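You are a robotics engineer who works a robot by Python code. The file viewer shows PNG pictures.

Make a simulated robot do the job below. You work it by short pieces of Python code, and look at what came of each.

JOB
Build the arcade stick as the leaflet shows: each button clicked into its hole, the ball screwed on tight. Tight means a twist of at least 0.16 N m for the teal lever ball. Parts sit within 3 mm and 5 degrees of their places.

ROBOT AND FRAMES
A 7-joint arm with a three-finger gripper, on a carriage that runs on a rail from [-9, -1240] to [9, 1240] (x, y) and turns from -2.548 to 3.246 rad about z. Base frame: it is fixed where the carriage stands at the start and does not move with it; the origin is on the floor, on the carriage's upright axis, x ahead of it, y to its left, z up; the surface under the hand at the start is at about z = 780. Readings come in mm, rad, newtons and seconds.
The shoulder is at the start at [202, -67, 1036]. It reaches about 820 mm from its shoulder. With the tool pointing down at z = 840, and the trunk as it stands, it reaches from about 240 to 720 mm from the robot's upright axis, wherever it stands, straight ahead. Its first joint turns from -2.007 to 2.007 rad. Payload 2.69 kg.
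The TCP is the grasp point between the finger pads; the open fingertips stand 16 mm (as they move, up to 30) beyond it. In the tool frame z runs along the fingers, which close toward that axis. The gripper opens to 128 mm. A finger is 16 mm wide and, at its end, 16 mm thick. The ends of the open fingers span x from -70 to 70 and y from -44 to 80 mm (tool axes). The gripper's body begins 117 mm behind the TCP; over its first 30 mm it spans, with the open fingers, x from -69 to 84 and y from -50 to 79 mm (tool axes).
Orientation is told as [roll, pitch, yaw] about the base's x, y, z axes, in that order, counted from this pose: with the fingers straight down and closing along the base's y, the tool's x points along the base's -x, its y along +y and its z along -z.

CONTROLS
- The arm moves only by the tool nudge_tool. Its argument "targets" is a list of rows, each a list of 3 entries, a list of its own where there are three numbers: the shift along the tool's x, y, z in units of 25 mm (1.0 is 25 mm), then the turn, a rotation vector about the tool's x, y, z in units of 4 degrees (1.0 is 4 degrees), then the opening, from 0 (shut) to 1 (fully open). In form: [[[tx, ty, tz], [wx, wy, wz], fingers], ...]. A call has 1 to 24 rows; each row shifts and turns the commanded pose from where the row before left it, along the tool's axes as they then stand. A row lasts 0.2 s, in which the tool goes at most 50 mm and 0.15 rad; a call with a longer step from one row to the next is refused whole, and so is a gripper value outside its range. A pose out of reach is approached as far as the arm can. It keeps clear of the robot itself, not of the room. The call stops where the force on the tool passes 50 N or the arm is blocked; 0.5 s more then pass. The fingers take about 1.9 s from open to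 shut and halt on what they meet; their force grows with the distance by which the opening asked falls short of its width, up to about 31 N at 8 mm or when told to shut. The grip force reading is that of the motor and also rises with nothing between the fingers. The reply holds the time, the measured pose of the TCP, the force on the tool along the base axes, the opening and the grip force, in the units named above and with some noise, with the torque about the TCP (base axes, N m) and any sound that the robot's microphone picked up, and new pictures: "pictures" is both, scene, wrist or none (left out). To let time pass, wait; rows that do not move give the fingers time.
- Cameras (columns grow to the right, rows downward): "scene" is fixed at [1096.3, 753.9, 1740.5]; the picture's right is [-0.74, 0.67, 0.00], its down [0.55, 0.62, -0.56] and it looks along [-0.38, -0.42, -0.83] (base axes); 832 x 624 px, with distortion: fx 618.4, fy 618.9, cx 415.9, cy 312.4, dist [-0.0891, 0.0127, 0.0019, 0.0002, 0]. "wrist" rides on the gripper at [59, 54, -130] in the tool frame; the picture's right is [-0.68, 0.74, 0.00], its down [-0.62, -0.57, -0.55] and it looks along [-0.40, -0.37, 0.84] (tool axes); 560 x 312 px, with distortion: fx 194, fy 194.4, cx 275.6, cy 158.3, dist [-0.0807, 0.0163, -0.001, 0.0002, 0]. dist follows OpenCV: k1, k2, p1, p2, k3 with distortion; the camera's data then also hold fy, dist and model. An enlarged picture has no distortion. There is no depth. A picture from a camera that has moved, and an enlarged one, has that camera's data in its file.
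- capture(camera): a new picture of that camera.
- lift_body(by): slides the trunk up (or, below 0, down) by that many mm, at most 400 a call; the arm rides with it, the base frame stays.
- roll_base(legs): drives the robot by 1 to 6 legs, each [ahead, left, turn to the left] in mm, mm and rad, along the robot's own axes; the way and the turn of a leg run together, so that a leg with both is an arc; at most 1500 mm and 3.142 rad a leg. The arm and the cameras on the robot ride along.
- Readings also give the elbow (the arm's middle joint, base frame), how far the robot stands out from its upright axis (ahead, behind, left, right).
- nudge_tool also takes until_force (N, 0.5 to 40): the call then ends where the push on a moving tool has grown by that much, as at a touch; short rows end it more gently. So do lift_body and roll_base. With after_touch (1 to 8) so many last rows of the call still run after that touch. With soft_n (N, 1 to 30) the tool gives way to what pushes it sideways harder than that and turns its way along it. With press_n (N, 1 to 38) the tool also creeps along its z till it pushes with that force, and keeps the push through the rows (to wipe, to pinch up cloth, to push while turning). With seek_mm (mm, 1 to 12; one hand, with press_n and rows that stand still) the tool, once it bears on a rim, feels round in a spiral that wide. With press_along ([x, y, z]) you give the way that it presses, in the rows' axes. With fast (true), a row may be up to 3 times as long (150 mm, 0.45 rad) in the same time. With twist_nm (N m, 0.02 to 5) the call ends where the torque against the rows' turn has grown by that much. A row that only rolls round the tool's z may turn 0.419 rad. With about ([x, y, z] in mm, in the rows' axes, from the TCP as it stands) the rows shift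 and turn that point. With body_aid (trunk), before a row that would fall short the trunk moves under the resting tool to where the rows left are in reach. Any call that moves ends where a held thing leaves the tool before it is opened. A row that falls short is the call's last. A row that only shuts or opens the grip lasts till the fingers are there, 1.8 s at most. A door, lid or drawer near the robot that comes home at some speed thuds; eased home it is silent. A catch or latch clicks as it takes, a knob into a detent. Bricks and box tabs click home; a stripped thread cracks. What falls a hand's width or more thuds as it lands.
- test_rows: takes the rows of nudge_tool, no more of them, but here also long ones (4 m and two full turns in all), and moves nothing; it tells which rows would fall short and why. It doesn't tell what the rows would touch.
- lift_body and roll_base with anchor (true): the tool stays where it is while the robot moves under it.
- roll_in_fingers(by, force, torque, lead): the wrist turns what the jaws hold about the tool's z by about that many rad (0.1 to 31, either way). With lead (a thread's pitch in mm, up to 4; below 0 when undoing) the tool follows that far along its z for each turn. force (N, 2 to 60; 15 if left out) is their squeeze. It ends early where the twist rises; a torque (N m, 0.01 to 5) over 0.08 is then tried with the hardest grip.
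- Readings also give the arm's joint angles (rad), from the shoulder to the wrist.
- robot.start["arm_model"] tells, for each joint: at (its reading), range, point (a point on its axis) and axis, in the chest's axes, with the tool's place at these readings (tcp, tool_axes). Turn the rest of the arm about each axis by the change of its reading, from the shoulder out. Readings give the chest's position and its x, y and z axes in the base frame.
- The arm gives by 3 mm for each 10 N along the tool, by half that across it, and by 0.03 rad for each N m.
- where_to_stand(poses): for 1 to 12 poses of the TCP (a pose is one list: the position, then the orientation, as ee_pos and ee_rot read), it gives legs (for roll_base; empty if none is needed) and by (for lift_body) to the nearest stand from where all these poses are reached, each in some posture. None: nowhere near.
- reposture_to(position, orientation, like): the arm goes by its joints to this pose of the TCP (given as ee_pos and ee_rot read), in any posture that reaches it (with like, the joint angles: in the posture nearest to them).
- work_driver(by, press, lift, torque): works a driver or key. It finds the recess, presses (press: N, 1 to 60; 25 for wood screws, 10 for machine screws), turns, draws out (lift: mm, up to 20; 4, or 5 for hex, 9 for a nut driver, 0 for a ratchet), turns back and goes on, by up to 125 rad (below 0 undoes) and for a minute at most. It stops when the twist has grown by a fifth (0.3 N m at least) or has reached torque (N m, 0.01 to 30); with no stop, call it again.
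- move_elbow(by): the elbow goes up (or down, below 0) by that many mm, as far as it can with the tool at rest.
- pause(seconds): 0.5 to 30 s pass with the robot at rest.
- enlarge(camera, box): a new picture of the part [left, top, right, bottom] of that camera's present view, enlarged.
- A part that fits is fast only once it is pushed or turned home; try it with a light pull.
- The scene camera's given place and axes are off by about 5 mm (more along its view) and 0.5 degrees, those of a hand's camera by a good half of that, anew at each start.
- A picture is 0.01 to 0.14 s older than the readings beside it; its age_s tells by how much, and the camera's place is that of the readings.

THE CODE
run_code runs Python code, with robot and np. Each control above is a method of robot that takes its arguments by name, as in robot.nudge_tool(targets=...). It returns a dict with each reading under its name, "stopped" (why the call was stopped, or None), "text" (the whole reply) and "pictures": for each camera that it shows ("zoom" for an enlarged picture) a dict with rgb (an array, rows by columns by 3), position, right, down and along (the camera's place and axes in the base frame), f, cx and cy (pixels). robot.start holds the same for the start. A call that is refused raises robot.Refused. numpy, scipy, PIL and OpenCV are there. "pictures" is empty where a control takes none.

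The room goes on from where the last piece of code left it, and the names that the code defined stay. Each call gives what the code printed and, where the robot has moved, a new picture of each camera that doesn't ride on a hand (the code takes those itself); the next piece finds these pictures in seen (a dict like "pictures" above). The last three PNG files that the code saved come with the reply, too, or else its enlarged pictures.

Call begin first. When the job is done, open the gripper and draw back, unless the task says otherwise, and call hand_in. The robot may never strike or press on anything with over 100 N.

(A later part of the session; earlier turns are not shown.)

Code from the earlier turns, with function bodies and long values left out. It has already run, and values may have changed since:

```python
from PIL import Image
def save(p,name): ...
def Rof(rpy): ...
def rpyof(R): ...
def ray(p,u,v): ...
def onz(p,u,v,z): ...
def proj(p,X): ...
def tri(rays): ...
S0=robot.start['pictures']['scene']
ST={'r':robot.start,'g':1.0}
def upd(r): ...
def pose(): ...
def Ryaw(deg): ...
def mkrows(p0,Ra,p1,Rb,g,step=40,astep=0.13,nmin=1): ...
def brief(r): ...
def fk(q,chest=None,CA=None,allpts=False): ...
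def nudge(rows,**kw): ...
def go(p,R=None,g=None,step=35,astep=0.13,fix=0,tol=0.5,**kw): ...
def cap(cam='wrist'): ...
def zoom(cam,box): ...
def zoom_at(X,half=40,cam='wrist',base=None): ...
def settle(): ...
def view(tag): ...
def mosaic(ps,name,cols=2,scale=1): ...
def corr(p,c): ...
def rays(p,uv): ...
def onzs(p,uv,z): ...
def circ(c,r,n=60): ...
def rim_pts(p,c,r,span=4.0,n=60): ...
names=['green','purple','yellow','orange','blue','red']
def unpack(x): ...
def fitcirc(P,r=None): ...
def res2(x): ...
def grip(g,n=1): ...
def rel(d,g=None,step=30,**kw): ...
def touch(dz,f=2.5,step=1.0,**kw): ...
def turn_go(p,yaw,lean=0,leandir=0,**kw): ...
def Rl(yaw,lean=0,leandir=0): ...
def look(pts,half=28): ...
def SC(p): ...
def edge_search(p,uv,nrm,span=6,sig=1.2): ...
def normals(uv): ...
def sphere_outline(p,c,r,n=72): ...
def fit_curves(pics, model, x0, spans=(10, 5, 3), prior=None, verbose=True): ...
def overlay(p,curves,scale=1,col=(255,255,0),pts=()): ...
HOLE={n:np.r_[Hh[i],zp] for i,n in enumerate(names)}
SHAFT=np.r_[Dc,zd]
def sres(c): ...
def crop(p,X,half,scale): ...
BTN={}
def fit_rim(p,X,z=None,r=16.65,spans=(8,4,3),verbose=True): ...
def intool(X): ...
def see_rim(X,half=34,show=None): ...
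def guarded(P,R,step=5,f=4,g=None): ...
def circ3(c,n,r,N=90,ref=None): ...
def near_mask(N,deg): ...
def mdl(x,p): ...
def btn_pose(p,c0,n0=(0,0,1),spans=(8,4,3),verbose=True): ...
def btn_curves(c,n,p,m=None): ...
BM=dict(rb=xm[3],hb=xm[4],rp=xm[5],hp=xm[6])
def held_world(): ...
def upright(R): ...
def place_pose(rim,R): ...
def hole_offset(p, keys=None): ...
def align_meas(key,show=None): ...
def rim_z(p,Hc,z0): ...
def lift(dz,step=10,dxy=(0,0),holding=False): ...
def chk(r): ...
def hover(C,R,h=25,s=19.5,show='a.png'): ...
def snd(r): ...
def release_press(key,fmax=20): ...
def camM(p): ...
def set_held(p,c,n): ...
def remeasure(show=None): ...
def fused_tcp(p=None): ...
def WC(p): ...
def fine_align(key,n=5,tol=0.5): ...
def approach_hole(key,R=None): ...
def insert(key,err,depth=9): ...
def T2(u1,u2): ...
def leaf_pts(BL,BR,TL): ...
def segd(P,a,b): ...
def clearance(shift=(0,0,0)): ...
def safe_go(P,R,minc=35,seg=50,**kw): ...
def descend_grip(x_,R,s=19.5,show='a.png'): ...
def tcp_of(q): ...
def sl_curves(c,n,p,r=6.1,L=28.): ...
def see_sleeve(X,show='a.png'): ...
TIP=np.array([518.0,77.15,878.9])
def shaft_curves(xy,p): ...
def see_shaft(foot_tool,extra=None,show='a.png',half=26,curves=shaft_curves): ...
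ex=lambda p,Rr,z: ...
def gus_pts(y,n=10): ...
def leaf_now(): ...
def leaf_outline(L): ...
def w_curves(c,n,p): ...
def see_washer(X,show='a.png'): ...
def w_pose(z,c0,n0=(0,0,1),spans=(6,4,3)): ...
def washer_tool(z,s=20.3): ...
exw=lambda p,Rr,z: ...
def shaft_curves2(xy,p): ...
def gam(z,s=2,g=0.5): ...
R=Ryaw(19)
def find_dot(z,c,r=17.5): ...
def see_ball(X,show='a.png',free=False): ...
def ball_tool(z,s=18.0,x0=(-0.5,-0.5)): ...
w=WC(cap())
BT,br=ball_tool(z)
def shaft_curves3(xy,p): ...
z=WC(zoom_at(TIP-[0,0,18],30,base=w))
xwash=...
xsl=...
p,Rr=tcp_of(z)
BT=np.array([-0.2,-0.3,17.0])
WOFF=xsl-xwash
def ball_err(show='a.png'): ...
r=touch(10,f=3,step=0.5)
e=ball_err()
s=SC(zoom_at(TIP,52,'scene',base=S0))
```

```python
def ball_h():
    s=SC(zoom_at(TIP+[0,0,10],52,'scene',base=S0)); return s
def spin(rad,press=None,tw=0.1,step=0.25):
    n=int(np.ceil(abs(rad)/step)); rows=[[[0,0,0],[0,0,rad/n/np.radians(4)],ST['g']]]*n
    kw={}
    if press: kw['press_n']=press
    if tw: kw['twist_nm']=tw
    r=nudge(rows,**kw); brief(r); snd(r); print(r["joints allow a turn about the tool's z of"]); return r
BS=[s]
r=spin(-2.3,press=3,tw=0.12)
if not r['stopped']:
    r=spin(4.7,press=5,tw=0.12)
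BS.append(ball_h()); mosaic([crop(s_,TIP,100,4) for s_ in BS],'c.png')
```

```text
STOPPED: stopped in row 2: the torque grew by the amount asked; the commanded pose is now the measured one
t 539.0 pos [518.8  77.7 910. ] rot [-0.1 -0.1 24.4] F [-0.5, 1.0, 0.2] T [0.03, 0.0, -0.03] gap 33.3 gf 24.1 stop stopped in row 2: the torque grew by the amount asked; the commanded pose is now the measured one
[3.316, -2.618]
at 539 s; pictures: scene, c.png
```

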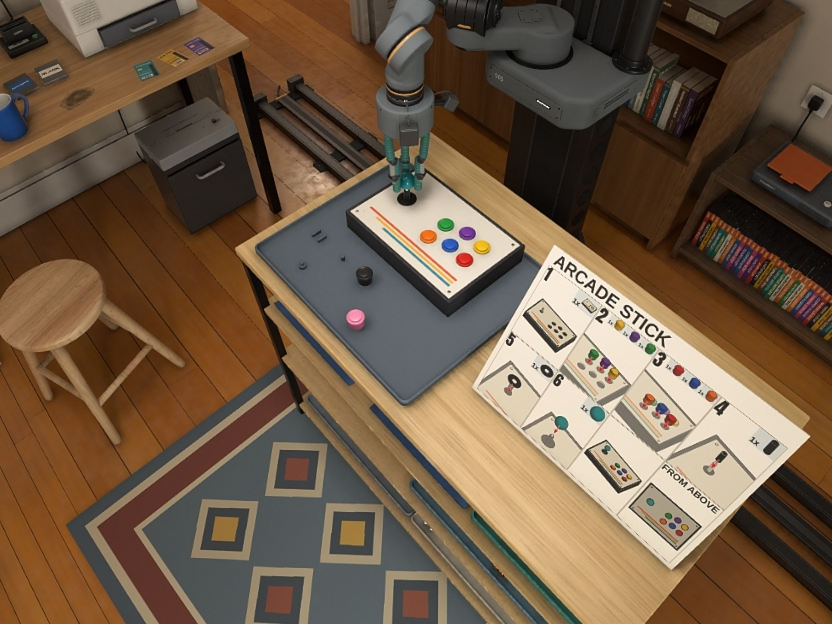

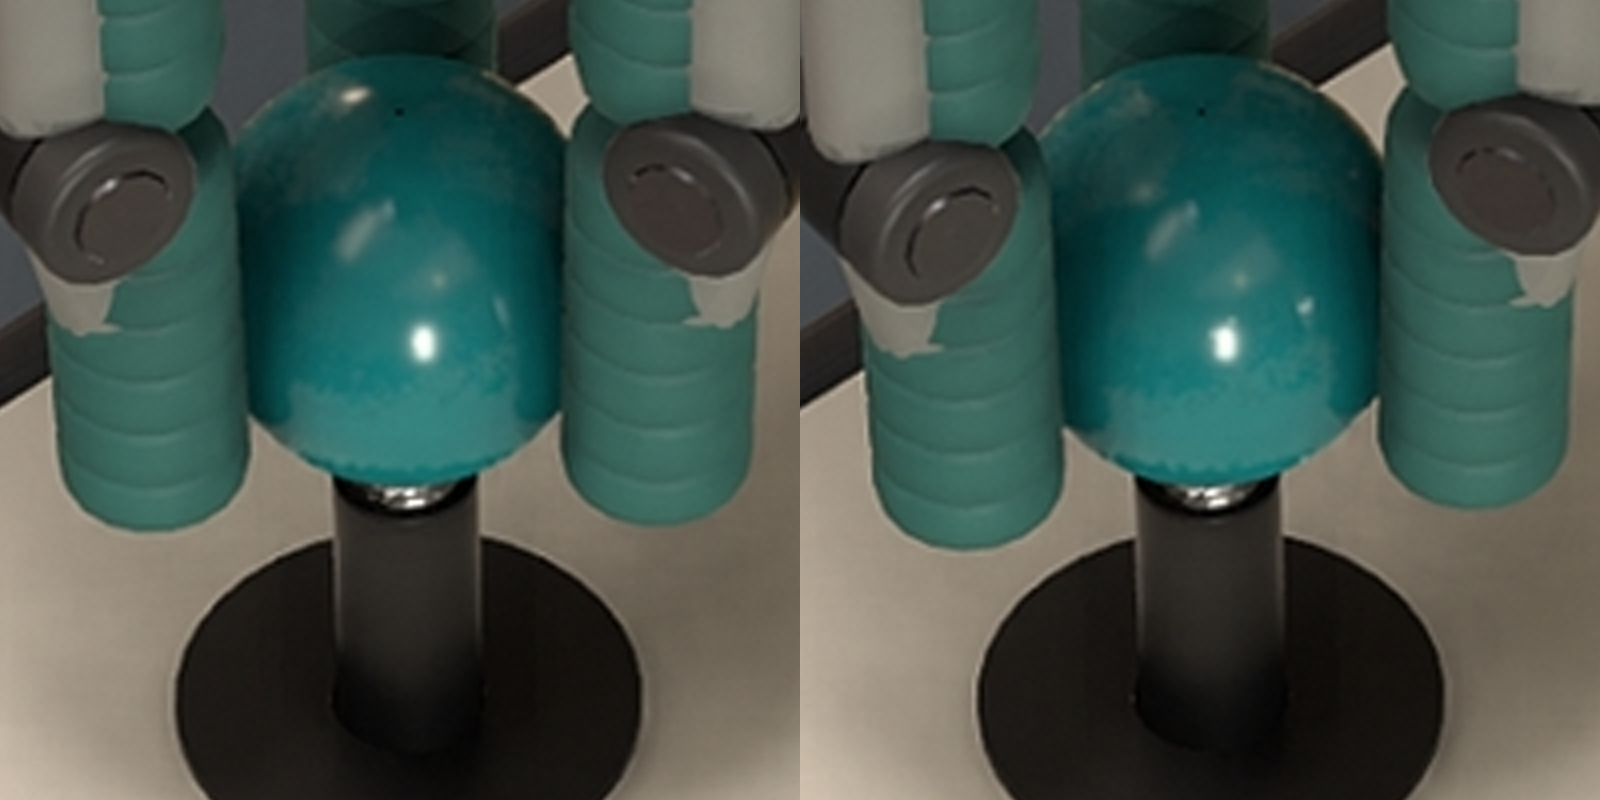

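```python
brief(settle())
r=spin(1.2,press=4,tw=0.12,step=0.15)
if not r['stopped']:
    r=spin(1.8,press=4,tw=0.12,step=0.2)
BS.append(ball_h()); mosaic([crop(s_,TIP,100,4) for s_ in BS[-2:]],'c.png')
```

```text
t 539.6 pos [518.8  77.7 910. ] rot [-0.1  0.  24.4] F [0.0, 0.2, -0.5] T [-0.02, 0.0, 0.02] gap 33.3 gf 25.2 stop None
t 541.6 pos [518.9  77.8 909.8] rot [ -0.1   0.  -44.5] F [0.8, -0.4, 3.9] T [-0.01, 0.09, 0.02] gap 33.3 gf 24.4 stop None
[2.094, -3.84]
t 543.8 pos [518.   76.5 908.2] rot [   0.     0.1 -147.4] F [0.5, 0.0, 3.2] T [0.05, 0.06, 0.09] gap 33.3 gf 24.6 stop None
[0.349, -5.585]
at 544 s; pictures: scene, c.png
```

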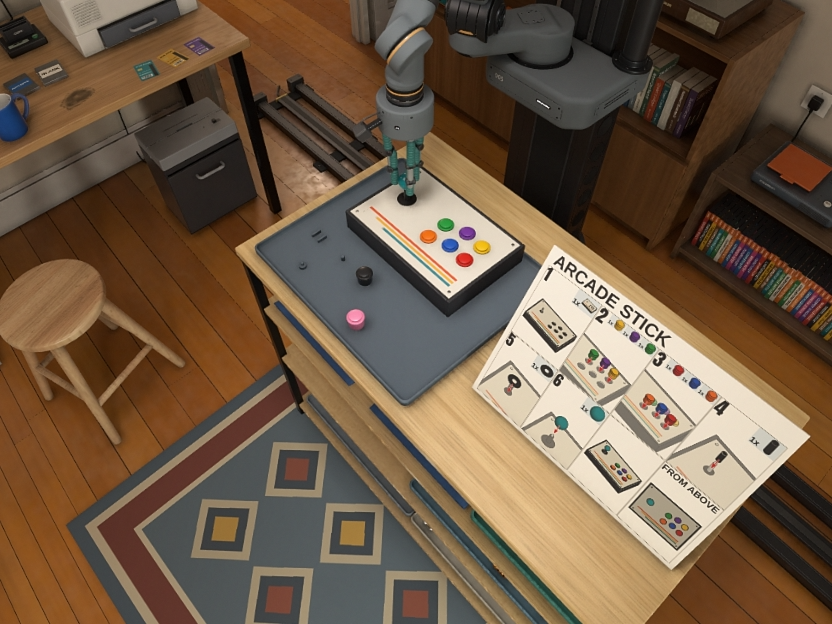

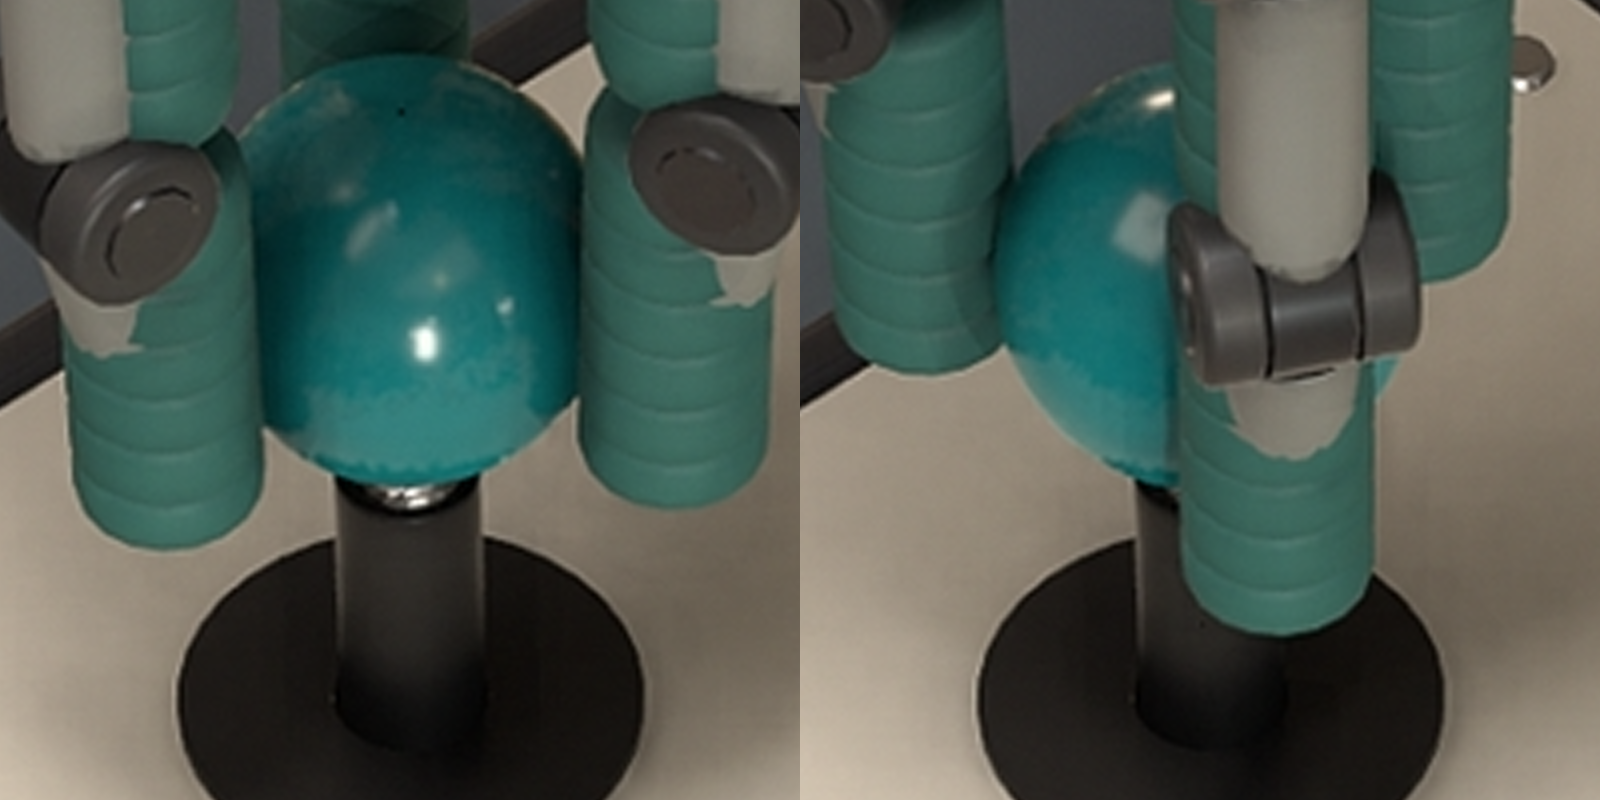

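```python
p0,Ra=pose()
r=robot.nudge_tool(targets=mkrows(p0,Ra,p0+[0,0,4],Ra,ST['g'],0.3),until_force=7); upd(r); brief(r); snd(r)
r=settle(); brief(r); print(r.get('mean force'))
BS.append(ball_h()); mosaic([crop(s_,TIP,100,4) for s_ in BS[-2:]],'c.png')
```

```text
t 547.0 pos [518.   76.5 908.2] rot [  -0.1    0.1 -147.5] F [-0.5, -0.3, -1.2] T [0.01, 0.0, -0.03] gap 33.3 gf 24.8 stop stopped in row 13: the force on the tool changed by as much as was asked; the commanded pose now lies on the row's line, as far along as the tool got
t 547.5 pos [518.   76.5 908.2] rot [  -0.1    0.1 -147.5] F [-0.4, 0.0, -0.7] T [0.05, 0.04, -0.02] gap 33.3 gf 24.1 stop None
[-0.8, 0.19, -0.69]
at 547 s; pictures: scene, c.png
```

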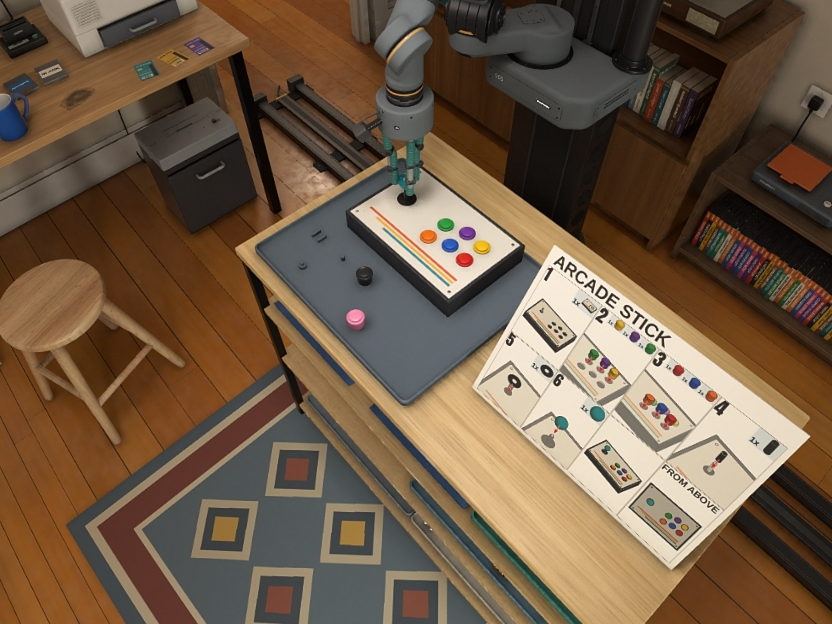

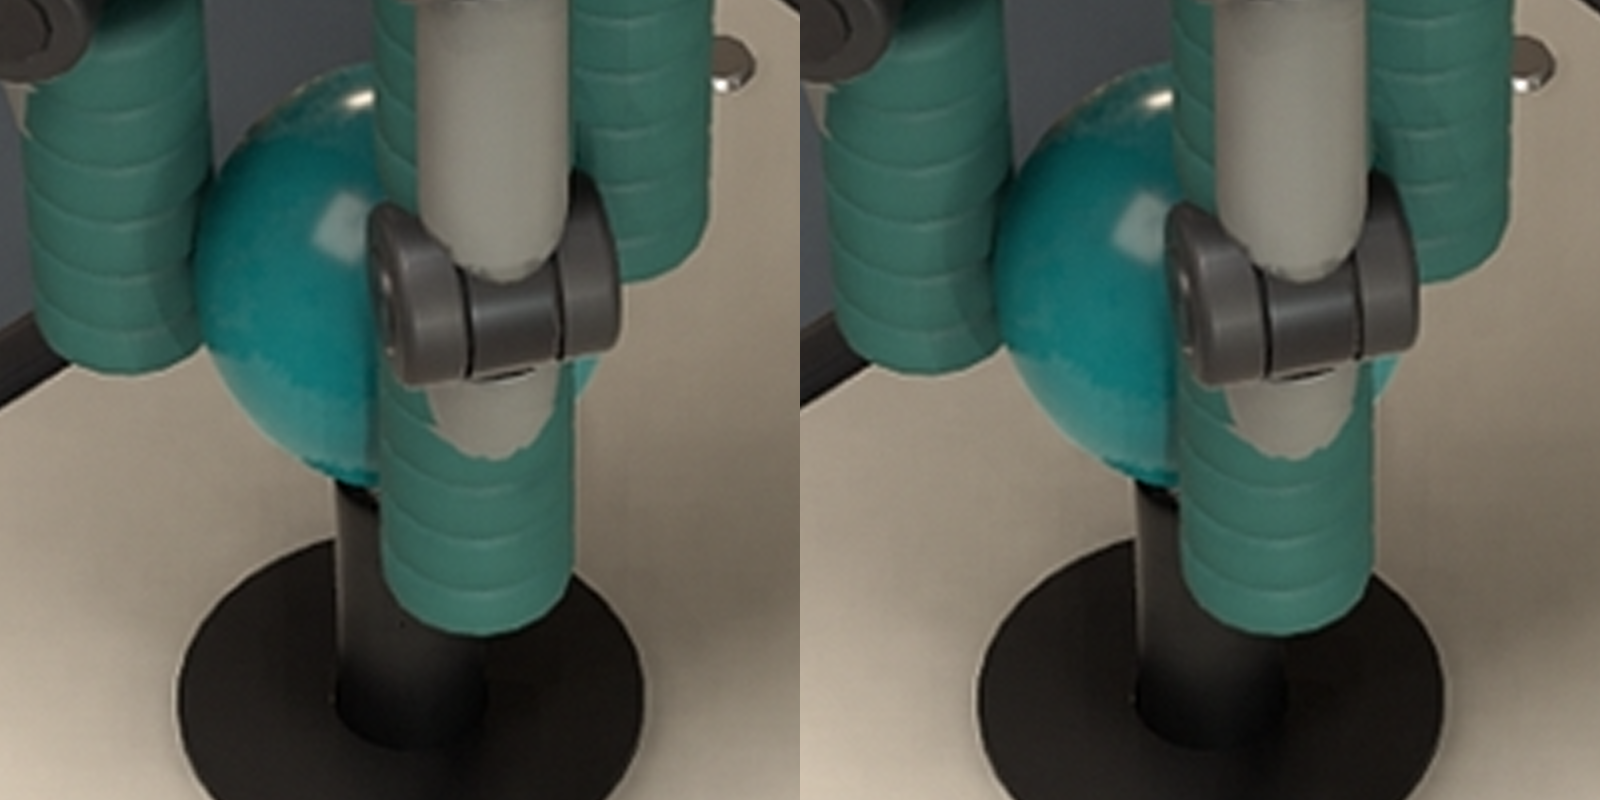

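```python
chk(grip(0.35)); r=spin(-2.9,tw=None,step=0.3); ST['yaw']=19
def ball_z(show=None):
    s=ball_h()
    def mdl(x,q):
        C=sphere_outline(q,np.r_[TIP[0]+x[1]*-0.74,TIP[1]+x[1]*0.67,x[0]],17.55,120); uv=proj(q,C); d=uv-uv.mean(0); ang=np.degrees(np.arctan2(d[:,0],-d[:,1]))
        return [(C,(abs(ang)<40)|(abs(ang)>140))]
    x=fit_curves([s],mdl,[ST.get('bz',892.),0],(8,4,3)); ST['bz']=x[0]; BS.append(s); return x[0]
print('ball z',ball_z())
r=upd(robot.roll_in_fingers(by=12.5,force=15,torque=0.22,lead=1.0)); print(r['text'])
ST['g']=r['finger_gap']/128
print('ball z',ball_z()); mosaic([crop(s_,TIP,100,4) for s_ in BS[-2:]],'c.png')
```

```text
t 550.4 pos [518.2  76.3 907.9] rot [-0.1 -0.4 19. ] F [-0.5, -0.2, 0.3] T [0.0, 0.02, -0.06] gap 44.4 gf 0.0 stop None
[3.142, -2.793]
fit [893.4    0.25] n 54 med px 0.33
ball z 893.3990415336184
t: 597.7
ee_pos: [518.6, 78.0, 907.6]
ee_rot: [-0.017, -0.007, 0.386]
ft_force: [0.4, 0.4, 0.4]
mean force: [-0.12, 0.21, -0.03]
ft_torque: [-0.02, -0.01, 0.0]
finger_gap: 48.9
grip_force: 0.1
joint angles: [0.297, -0.665, 0.344, 1.957, -0.281, 0.974, -0.258]
elbow: [329.2, 9.9, 1318.5]
trunk travel left (down, up): [-675.0, 315.0]
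robot x, y, heading: [-2.2, 7.2, 0.002]
stands out: [582.0, 218.0, 1444.0, 1458.0]
chest position: [0.6, 6.5, 1057.1]
chest axes: [[1.0, 0.0027, 0.0], [-0.0027, 1.0, 0.0], [0.0, 0.0, 1.0]]
fingers rolled: 12.497
strokes: 6
fit [891.43   0.16] n 54 med px 0.24
ball z 891.4280593084097
at 598 s; pictures: scene, c.png
```

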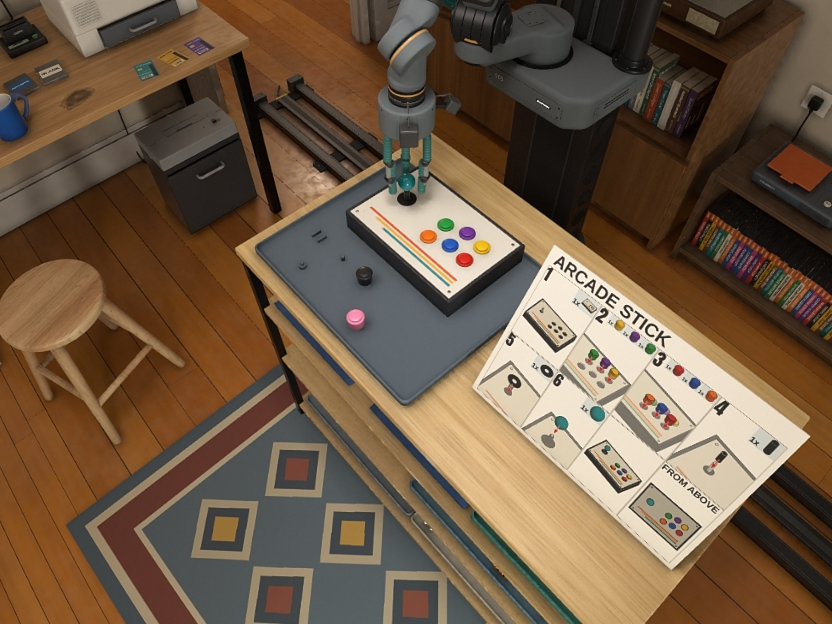

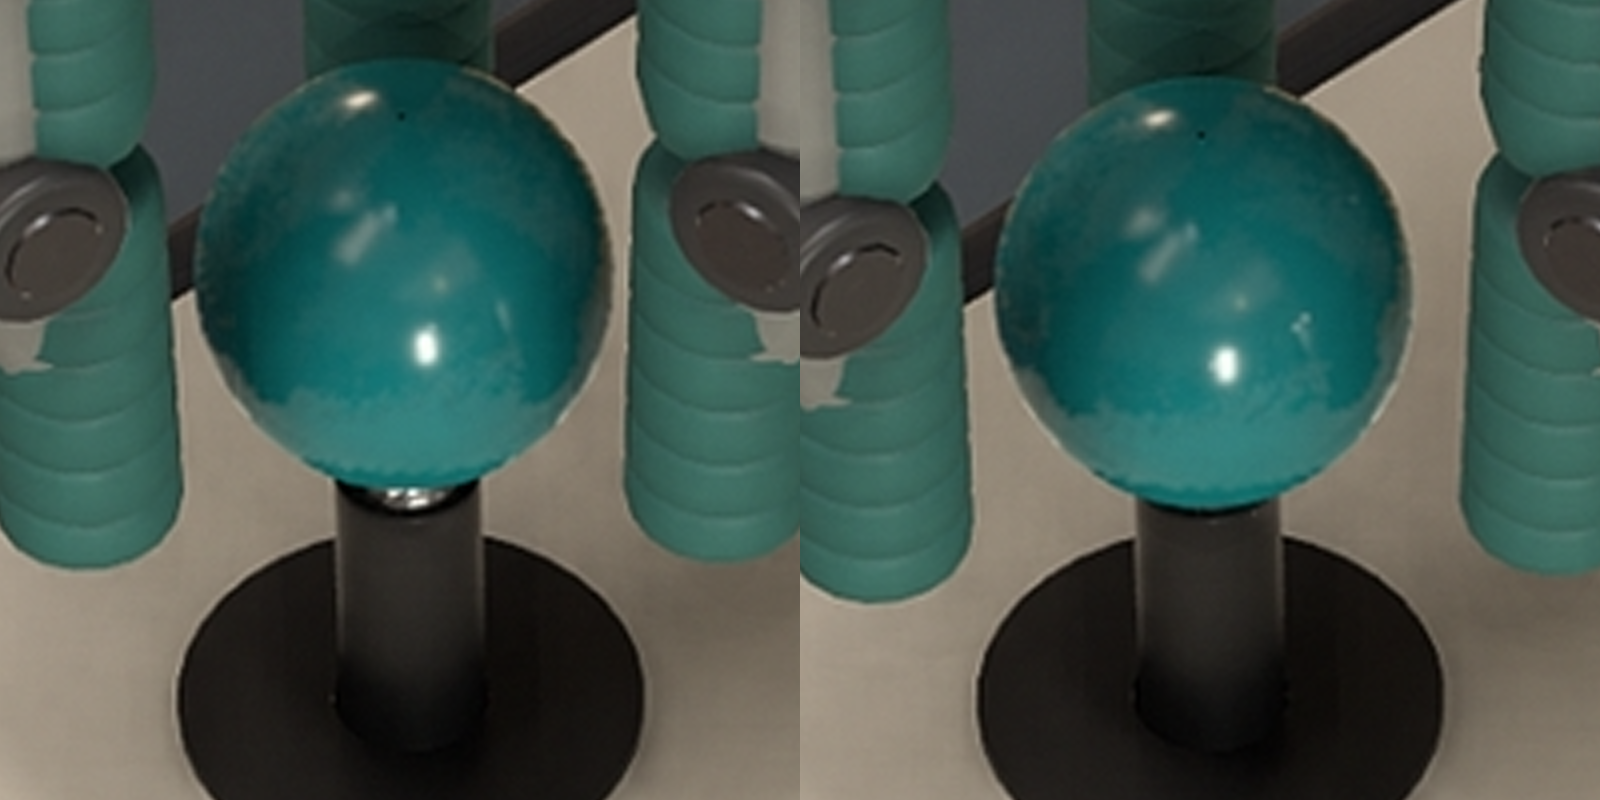

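```python
chk(go([518.2,77.2,ST['bz']+16.0],Ryaw(19),g=0.37)); brief(settle())
r=upd(robot.roll_in_fingers(by=31,force=15,torque=0.22,lead=1.0)); print(r['text'])
ST['g']=r['finger_gap']/128
ST['bz']-=r.get('fingers rolled',25)/6.283
print('ball z',ball_z()); mosaic([crop(s_,TIP,100,4) for s_ in BS[-2:]],'c.png')
```

```text
t 599.0 pos [519.5  74.1 906.3] rot [ 0.5 -0.3 19.1] F [0.4, -0.8, 1.6] T [0.01, 0.01, 0.01] gap 46.9 gf 0.1 stop None
t: 656.6
ee_pos: [519.0, 76.9, 905.2]
ee_rot: [0.008, 0.007, -1.692]
ft_force: [0.3, 0.0, -0.1]
mean force: [0.05, 0.3, -0.11]
ft_torque: [-0.04, -0.02, 0.03]
finger_gap: 48.7
grip_force: 0.0
joint angles: [-0.194, 0.073, 0.284, 2.066, -0.234, 0.911, 1.569]
elbow: [329.0, 53.2, 1323.6]
trunk travel left (down, up): [-675.0, 315.0]
robot x, y, heading: [-2.2, 7.2, 0.002]
stands out: [604.0, 219.0, 1444.0, 1458.0]
chest position: [0.6, 6.5, 1057.1]
chest axes: [[1.0, 0.0027, 0.0], [-0.0027, 1.0, 0.0], [0.0, 0.0, 1.0]]
fingers rolled: 14.87
strokes: 7
stopped: the twist at the wrist rose to the torque asked for
fit [888.9    0.04] n 54 med px 0.23
ball z 888.9031327537657
at 657 s; pictures: scene, c.png
```

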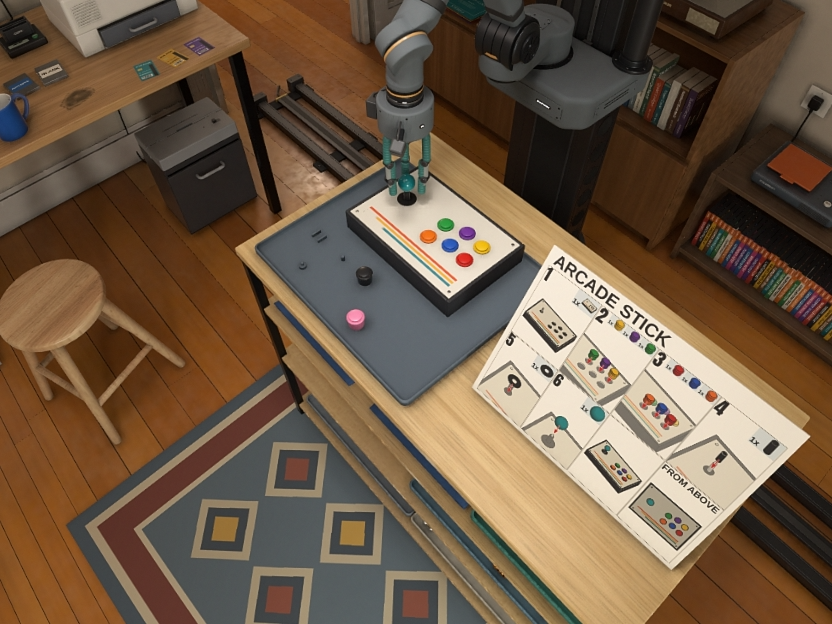

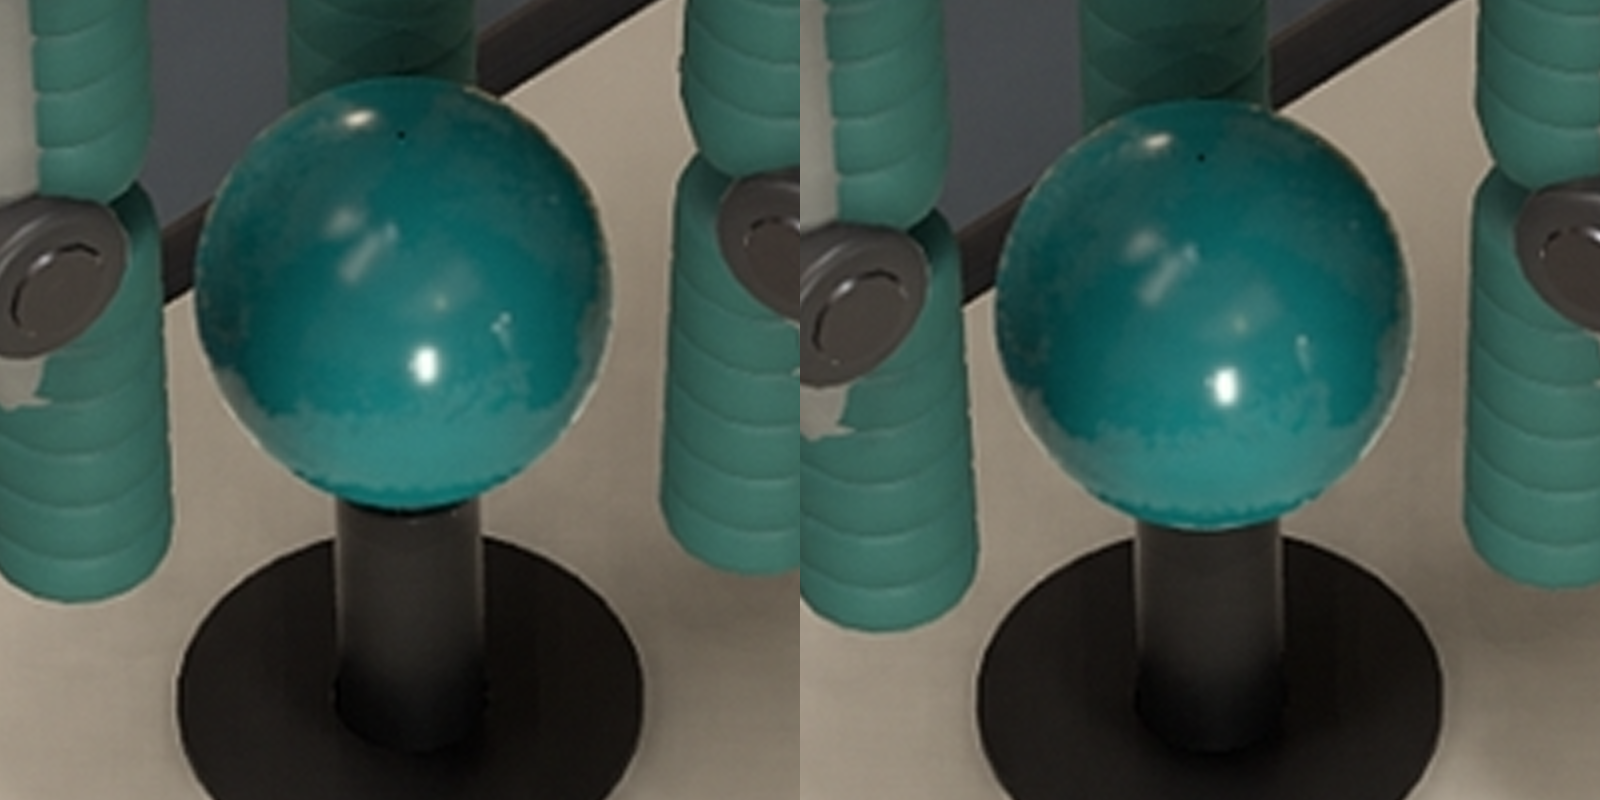

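```python
def tz(n=6):
    L=[settle() for i in range(n)]
    for r in L: snd(r)
    return np.mean([r['ft_torque'] for r in L],0),np.mean([r['ft_force'] for r in L],0),np.degrees(L[-1]['ee_rot'][2])
print('open',tz())
chk(grip(0.30)); chk(grip(0.15)); brief(ST['r']); T0=tz(); print('gripped',T0)
for k in range(16):
    r=nudge([[[0,0,0],[0,0,0.6/4],ST['g']]]); snd(r)
    T,F,yw=tz(4); print(k,'yaw',round(yw,2),'Tz',round(T[2],3),'F',F)
    if abs(T[2])>0.2 or r['stopped']: break
print('final',tz(10))
```

```text
open (array([-0.01,  0.01, -0.01]), array([-0.18,  0.15,  0.25]), np.float64(-96.94445893613529))
t 661.0 pos [518.9  76.9 905.1] rot [  0.5   0.4 -97.1] F [0.0, 0.6, -0.4] T [0.02, -0.02, -0.04] gap 32.7 gf 31.1 stop None
gripped (array([ 0.01, -0.  , -0.03]), array([ 0.05, -0.07,  0.03]), np.float64(-97.05905049516146))
0 yaw -97.06 Tz 0.218 F [0.15 0.13 0.17]
final (array([-0. , -0. ,  0.2]), array([ 0.25, -0.32,  0.14]), np.float64(-97.05905049516146))
at 672 s; pictures: scene
```

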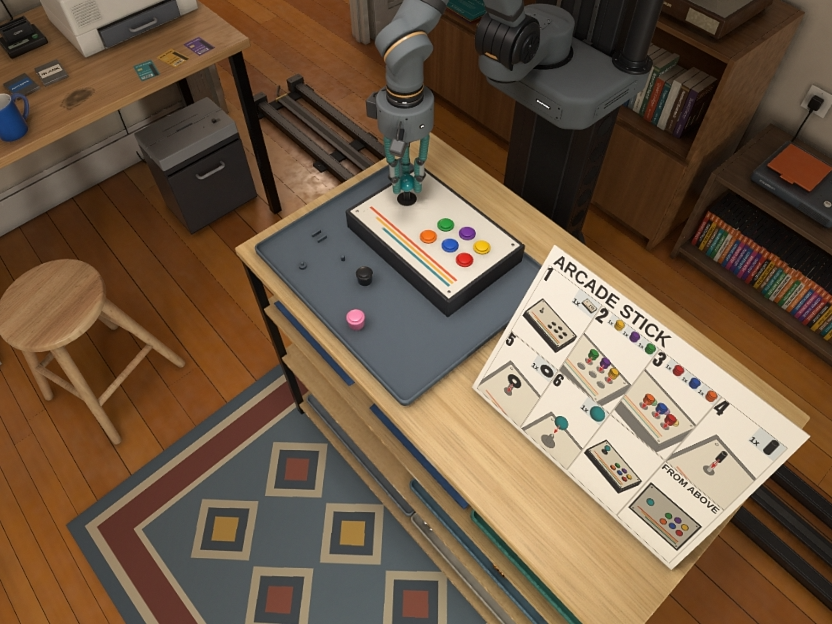

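```python
chk(grip(0.5)); lift(75); ST['yaw']=-97; ST['lean']=(0,0)
chk(turn_go([530,170,985],0,g=1.0)); brief(settle()); print(clearance())
w=WC(cap()); zt=WC(zoom_at([520,165,845],70,base=w)); Image.fromarray(overlay(zt,[],2)).save('a.png')
chk(go([450,-60,1010],Ryaw(0),g=1.0)); brief(settle())
s=SC(zoom_at([522,225,842],52,'scene',base=S0))
for k in names:
    x=fit_curves([s],lambda x,p:[(circ(HOLE[k]+[x[1]*-0.74,x[1]*0.67,x[0]+BM['hp']],BM['rp'],90),None),(circ(HOLE[k]+[x[1]*-0.74,x[1]*0.67,x[0]],16.65,90),None)],[2,0],(5,3),verbose=False); print(k,'rim height, side offset',x)
print('ball z',ball_z())
sy=SC(zoom_at([745,250,805],52,'scene',base=S0)); print('pink',fit_rim(sy,BTN['pink'],verbose=False),'was',BTN['pink'])
save(zoom('scene',[330,150,540,320]),'b.png')
Sf=cap('scene'); mosaic([S0,Sf],'c.png')
```

```text
t 678.6 pos [528.9 168.7 984.8] rot [-0.1  0.3 -0.5] F [0.4, -0.4, 0.2] T [0.02, 0.01, -0.03] gap 127.8 gf 0.1 stop None
{'upper': 446, 'fore': 299, 'wrist': 234, 'body': 209, 'cam': 220, 'fing': 192}
t 680.9 pos [ 450.4  -59.7 1008.5] rot [0.3 0.1 0.4] F [0.5, -0.2, -0.5] T [-0.02, 0.01, -0.01] gap 127.8 gf 0.0 stop None
green rim height, side offset [3.38 0.62]
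purple rim height, side offset [3.49 0.8 ]
yellow rim height, side offset [3.27 0.96]
orange rim height, side offset [2.97 0.59]
blue rim height, side offset [3.09 0.78]
red rim height, side offset [2.98 0.92]
fit [888.91   0.11] n 54 med px 0.24
ball z 888.9061758433965
pink [764.97 213.88 810.  ] was [764.91 213.89 810.  ]
at 681 s; pictures: scene, a.png, b.png, c.png
```

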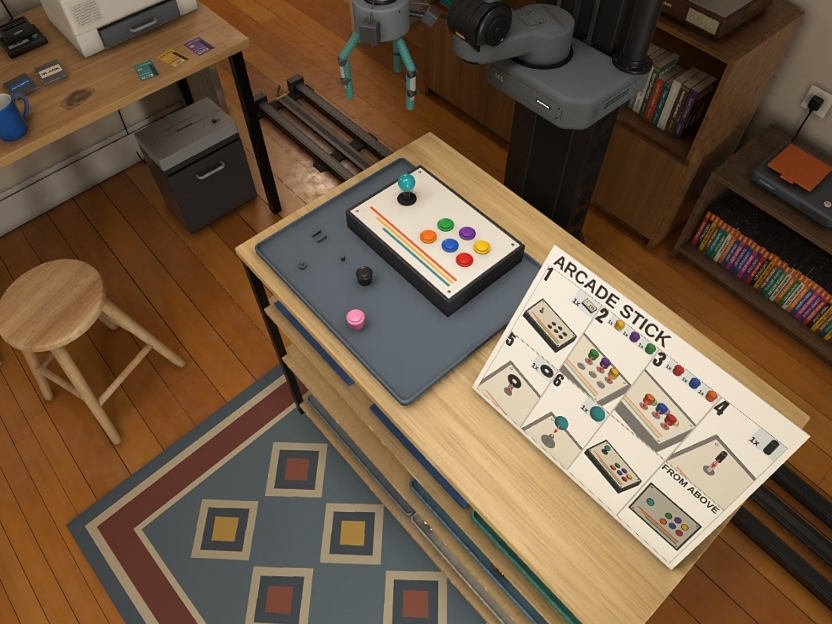

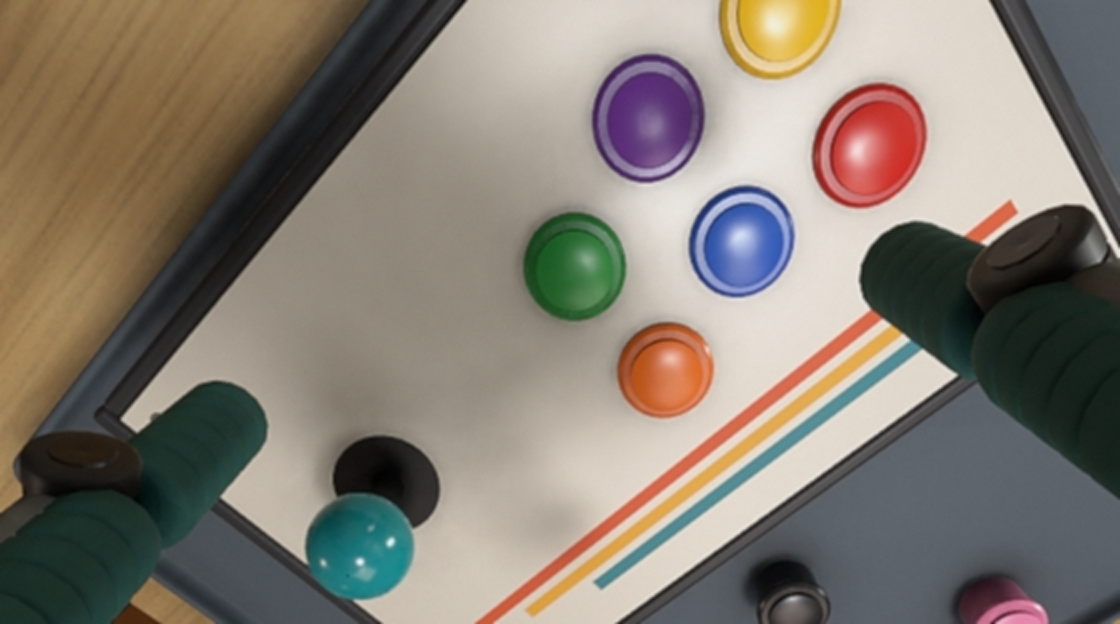

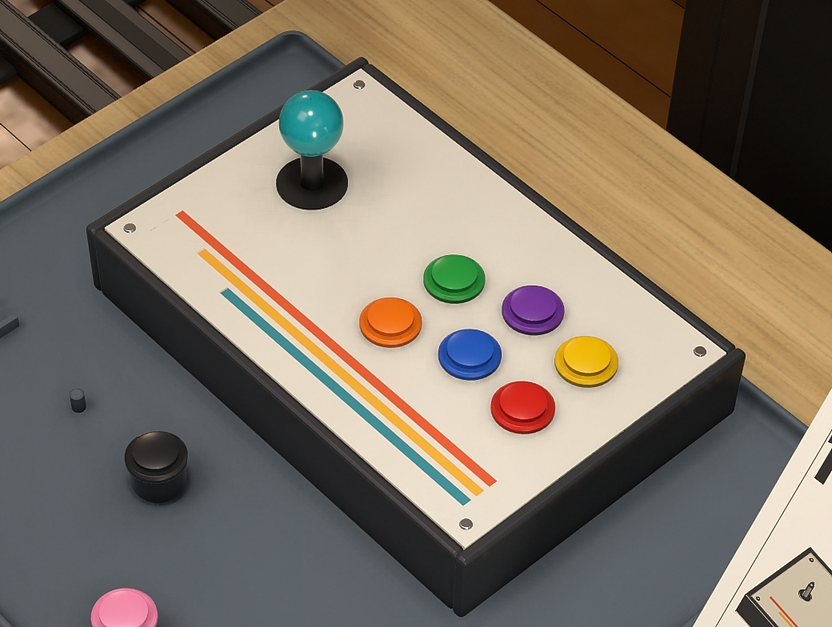

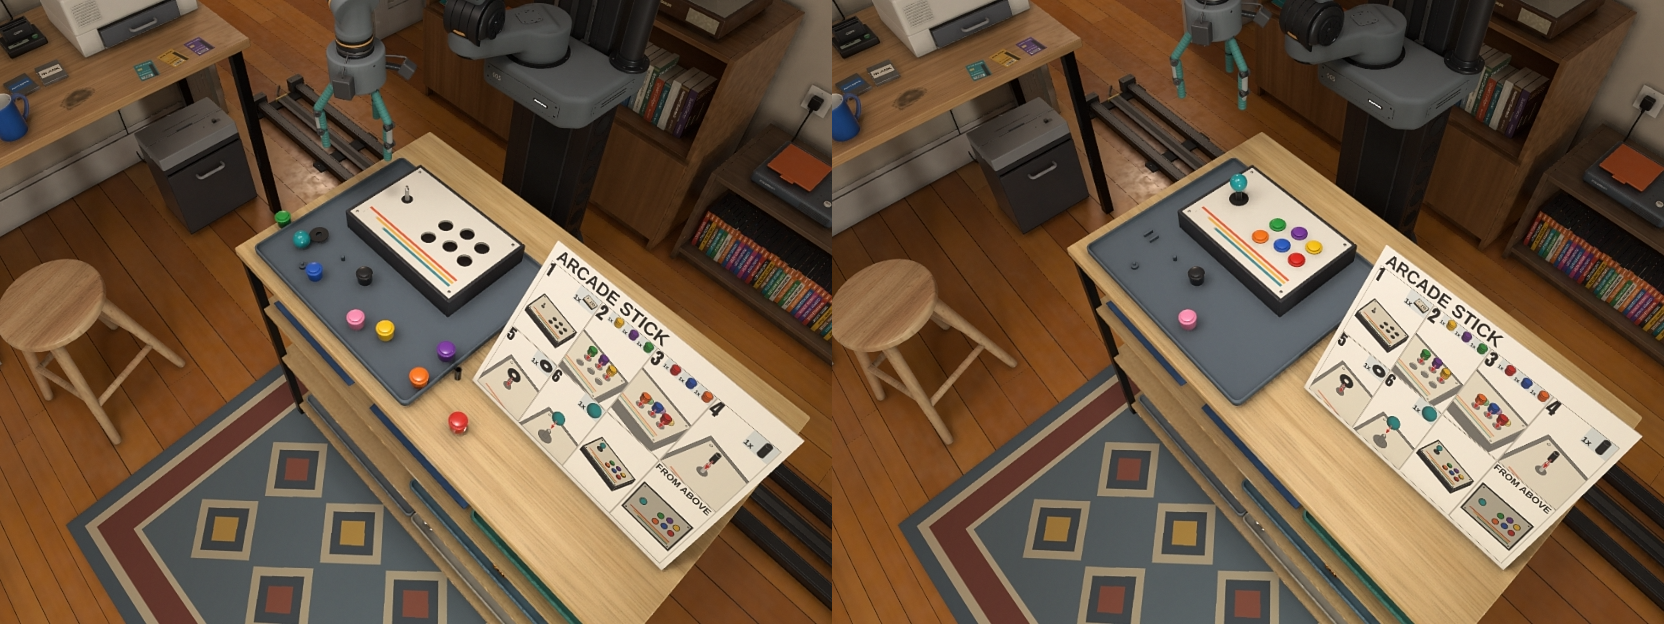

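Request:
hand_in()

```text
Handed in.
```

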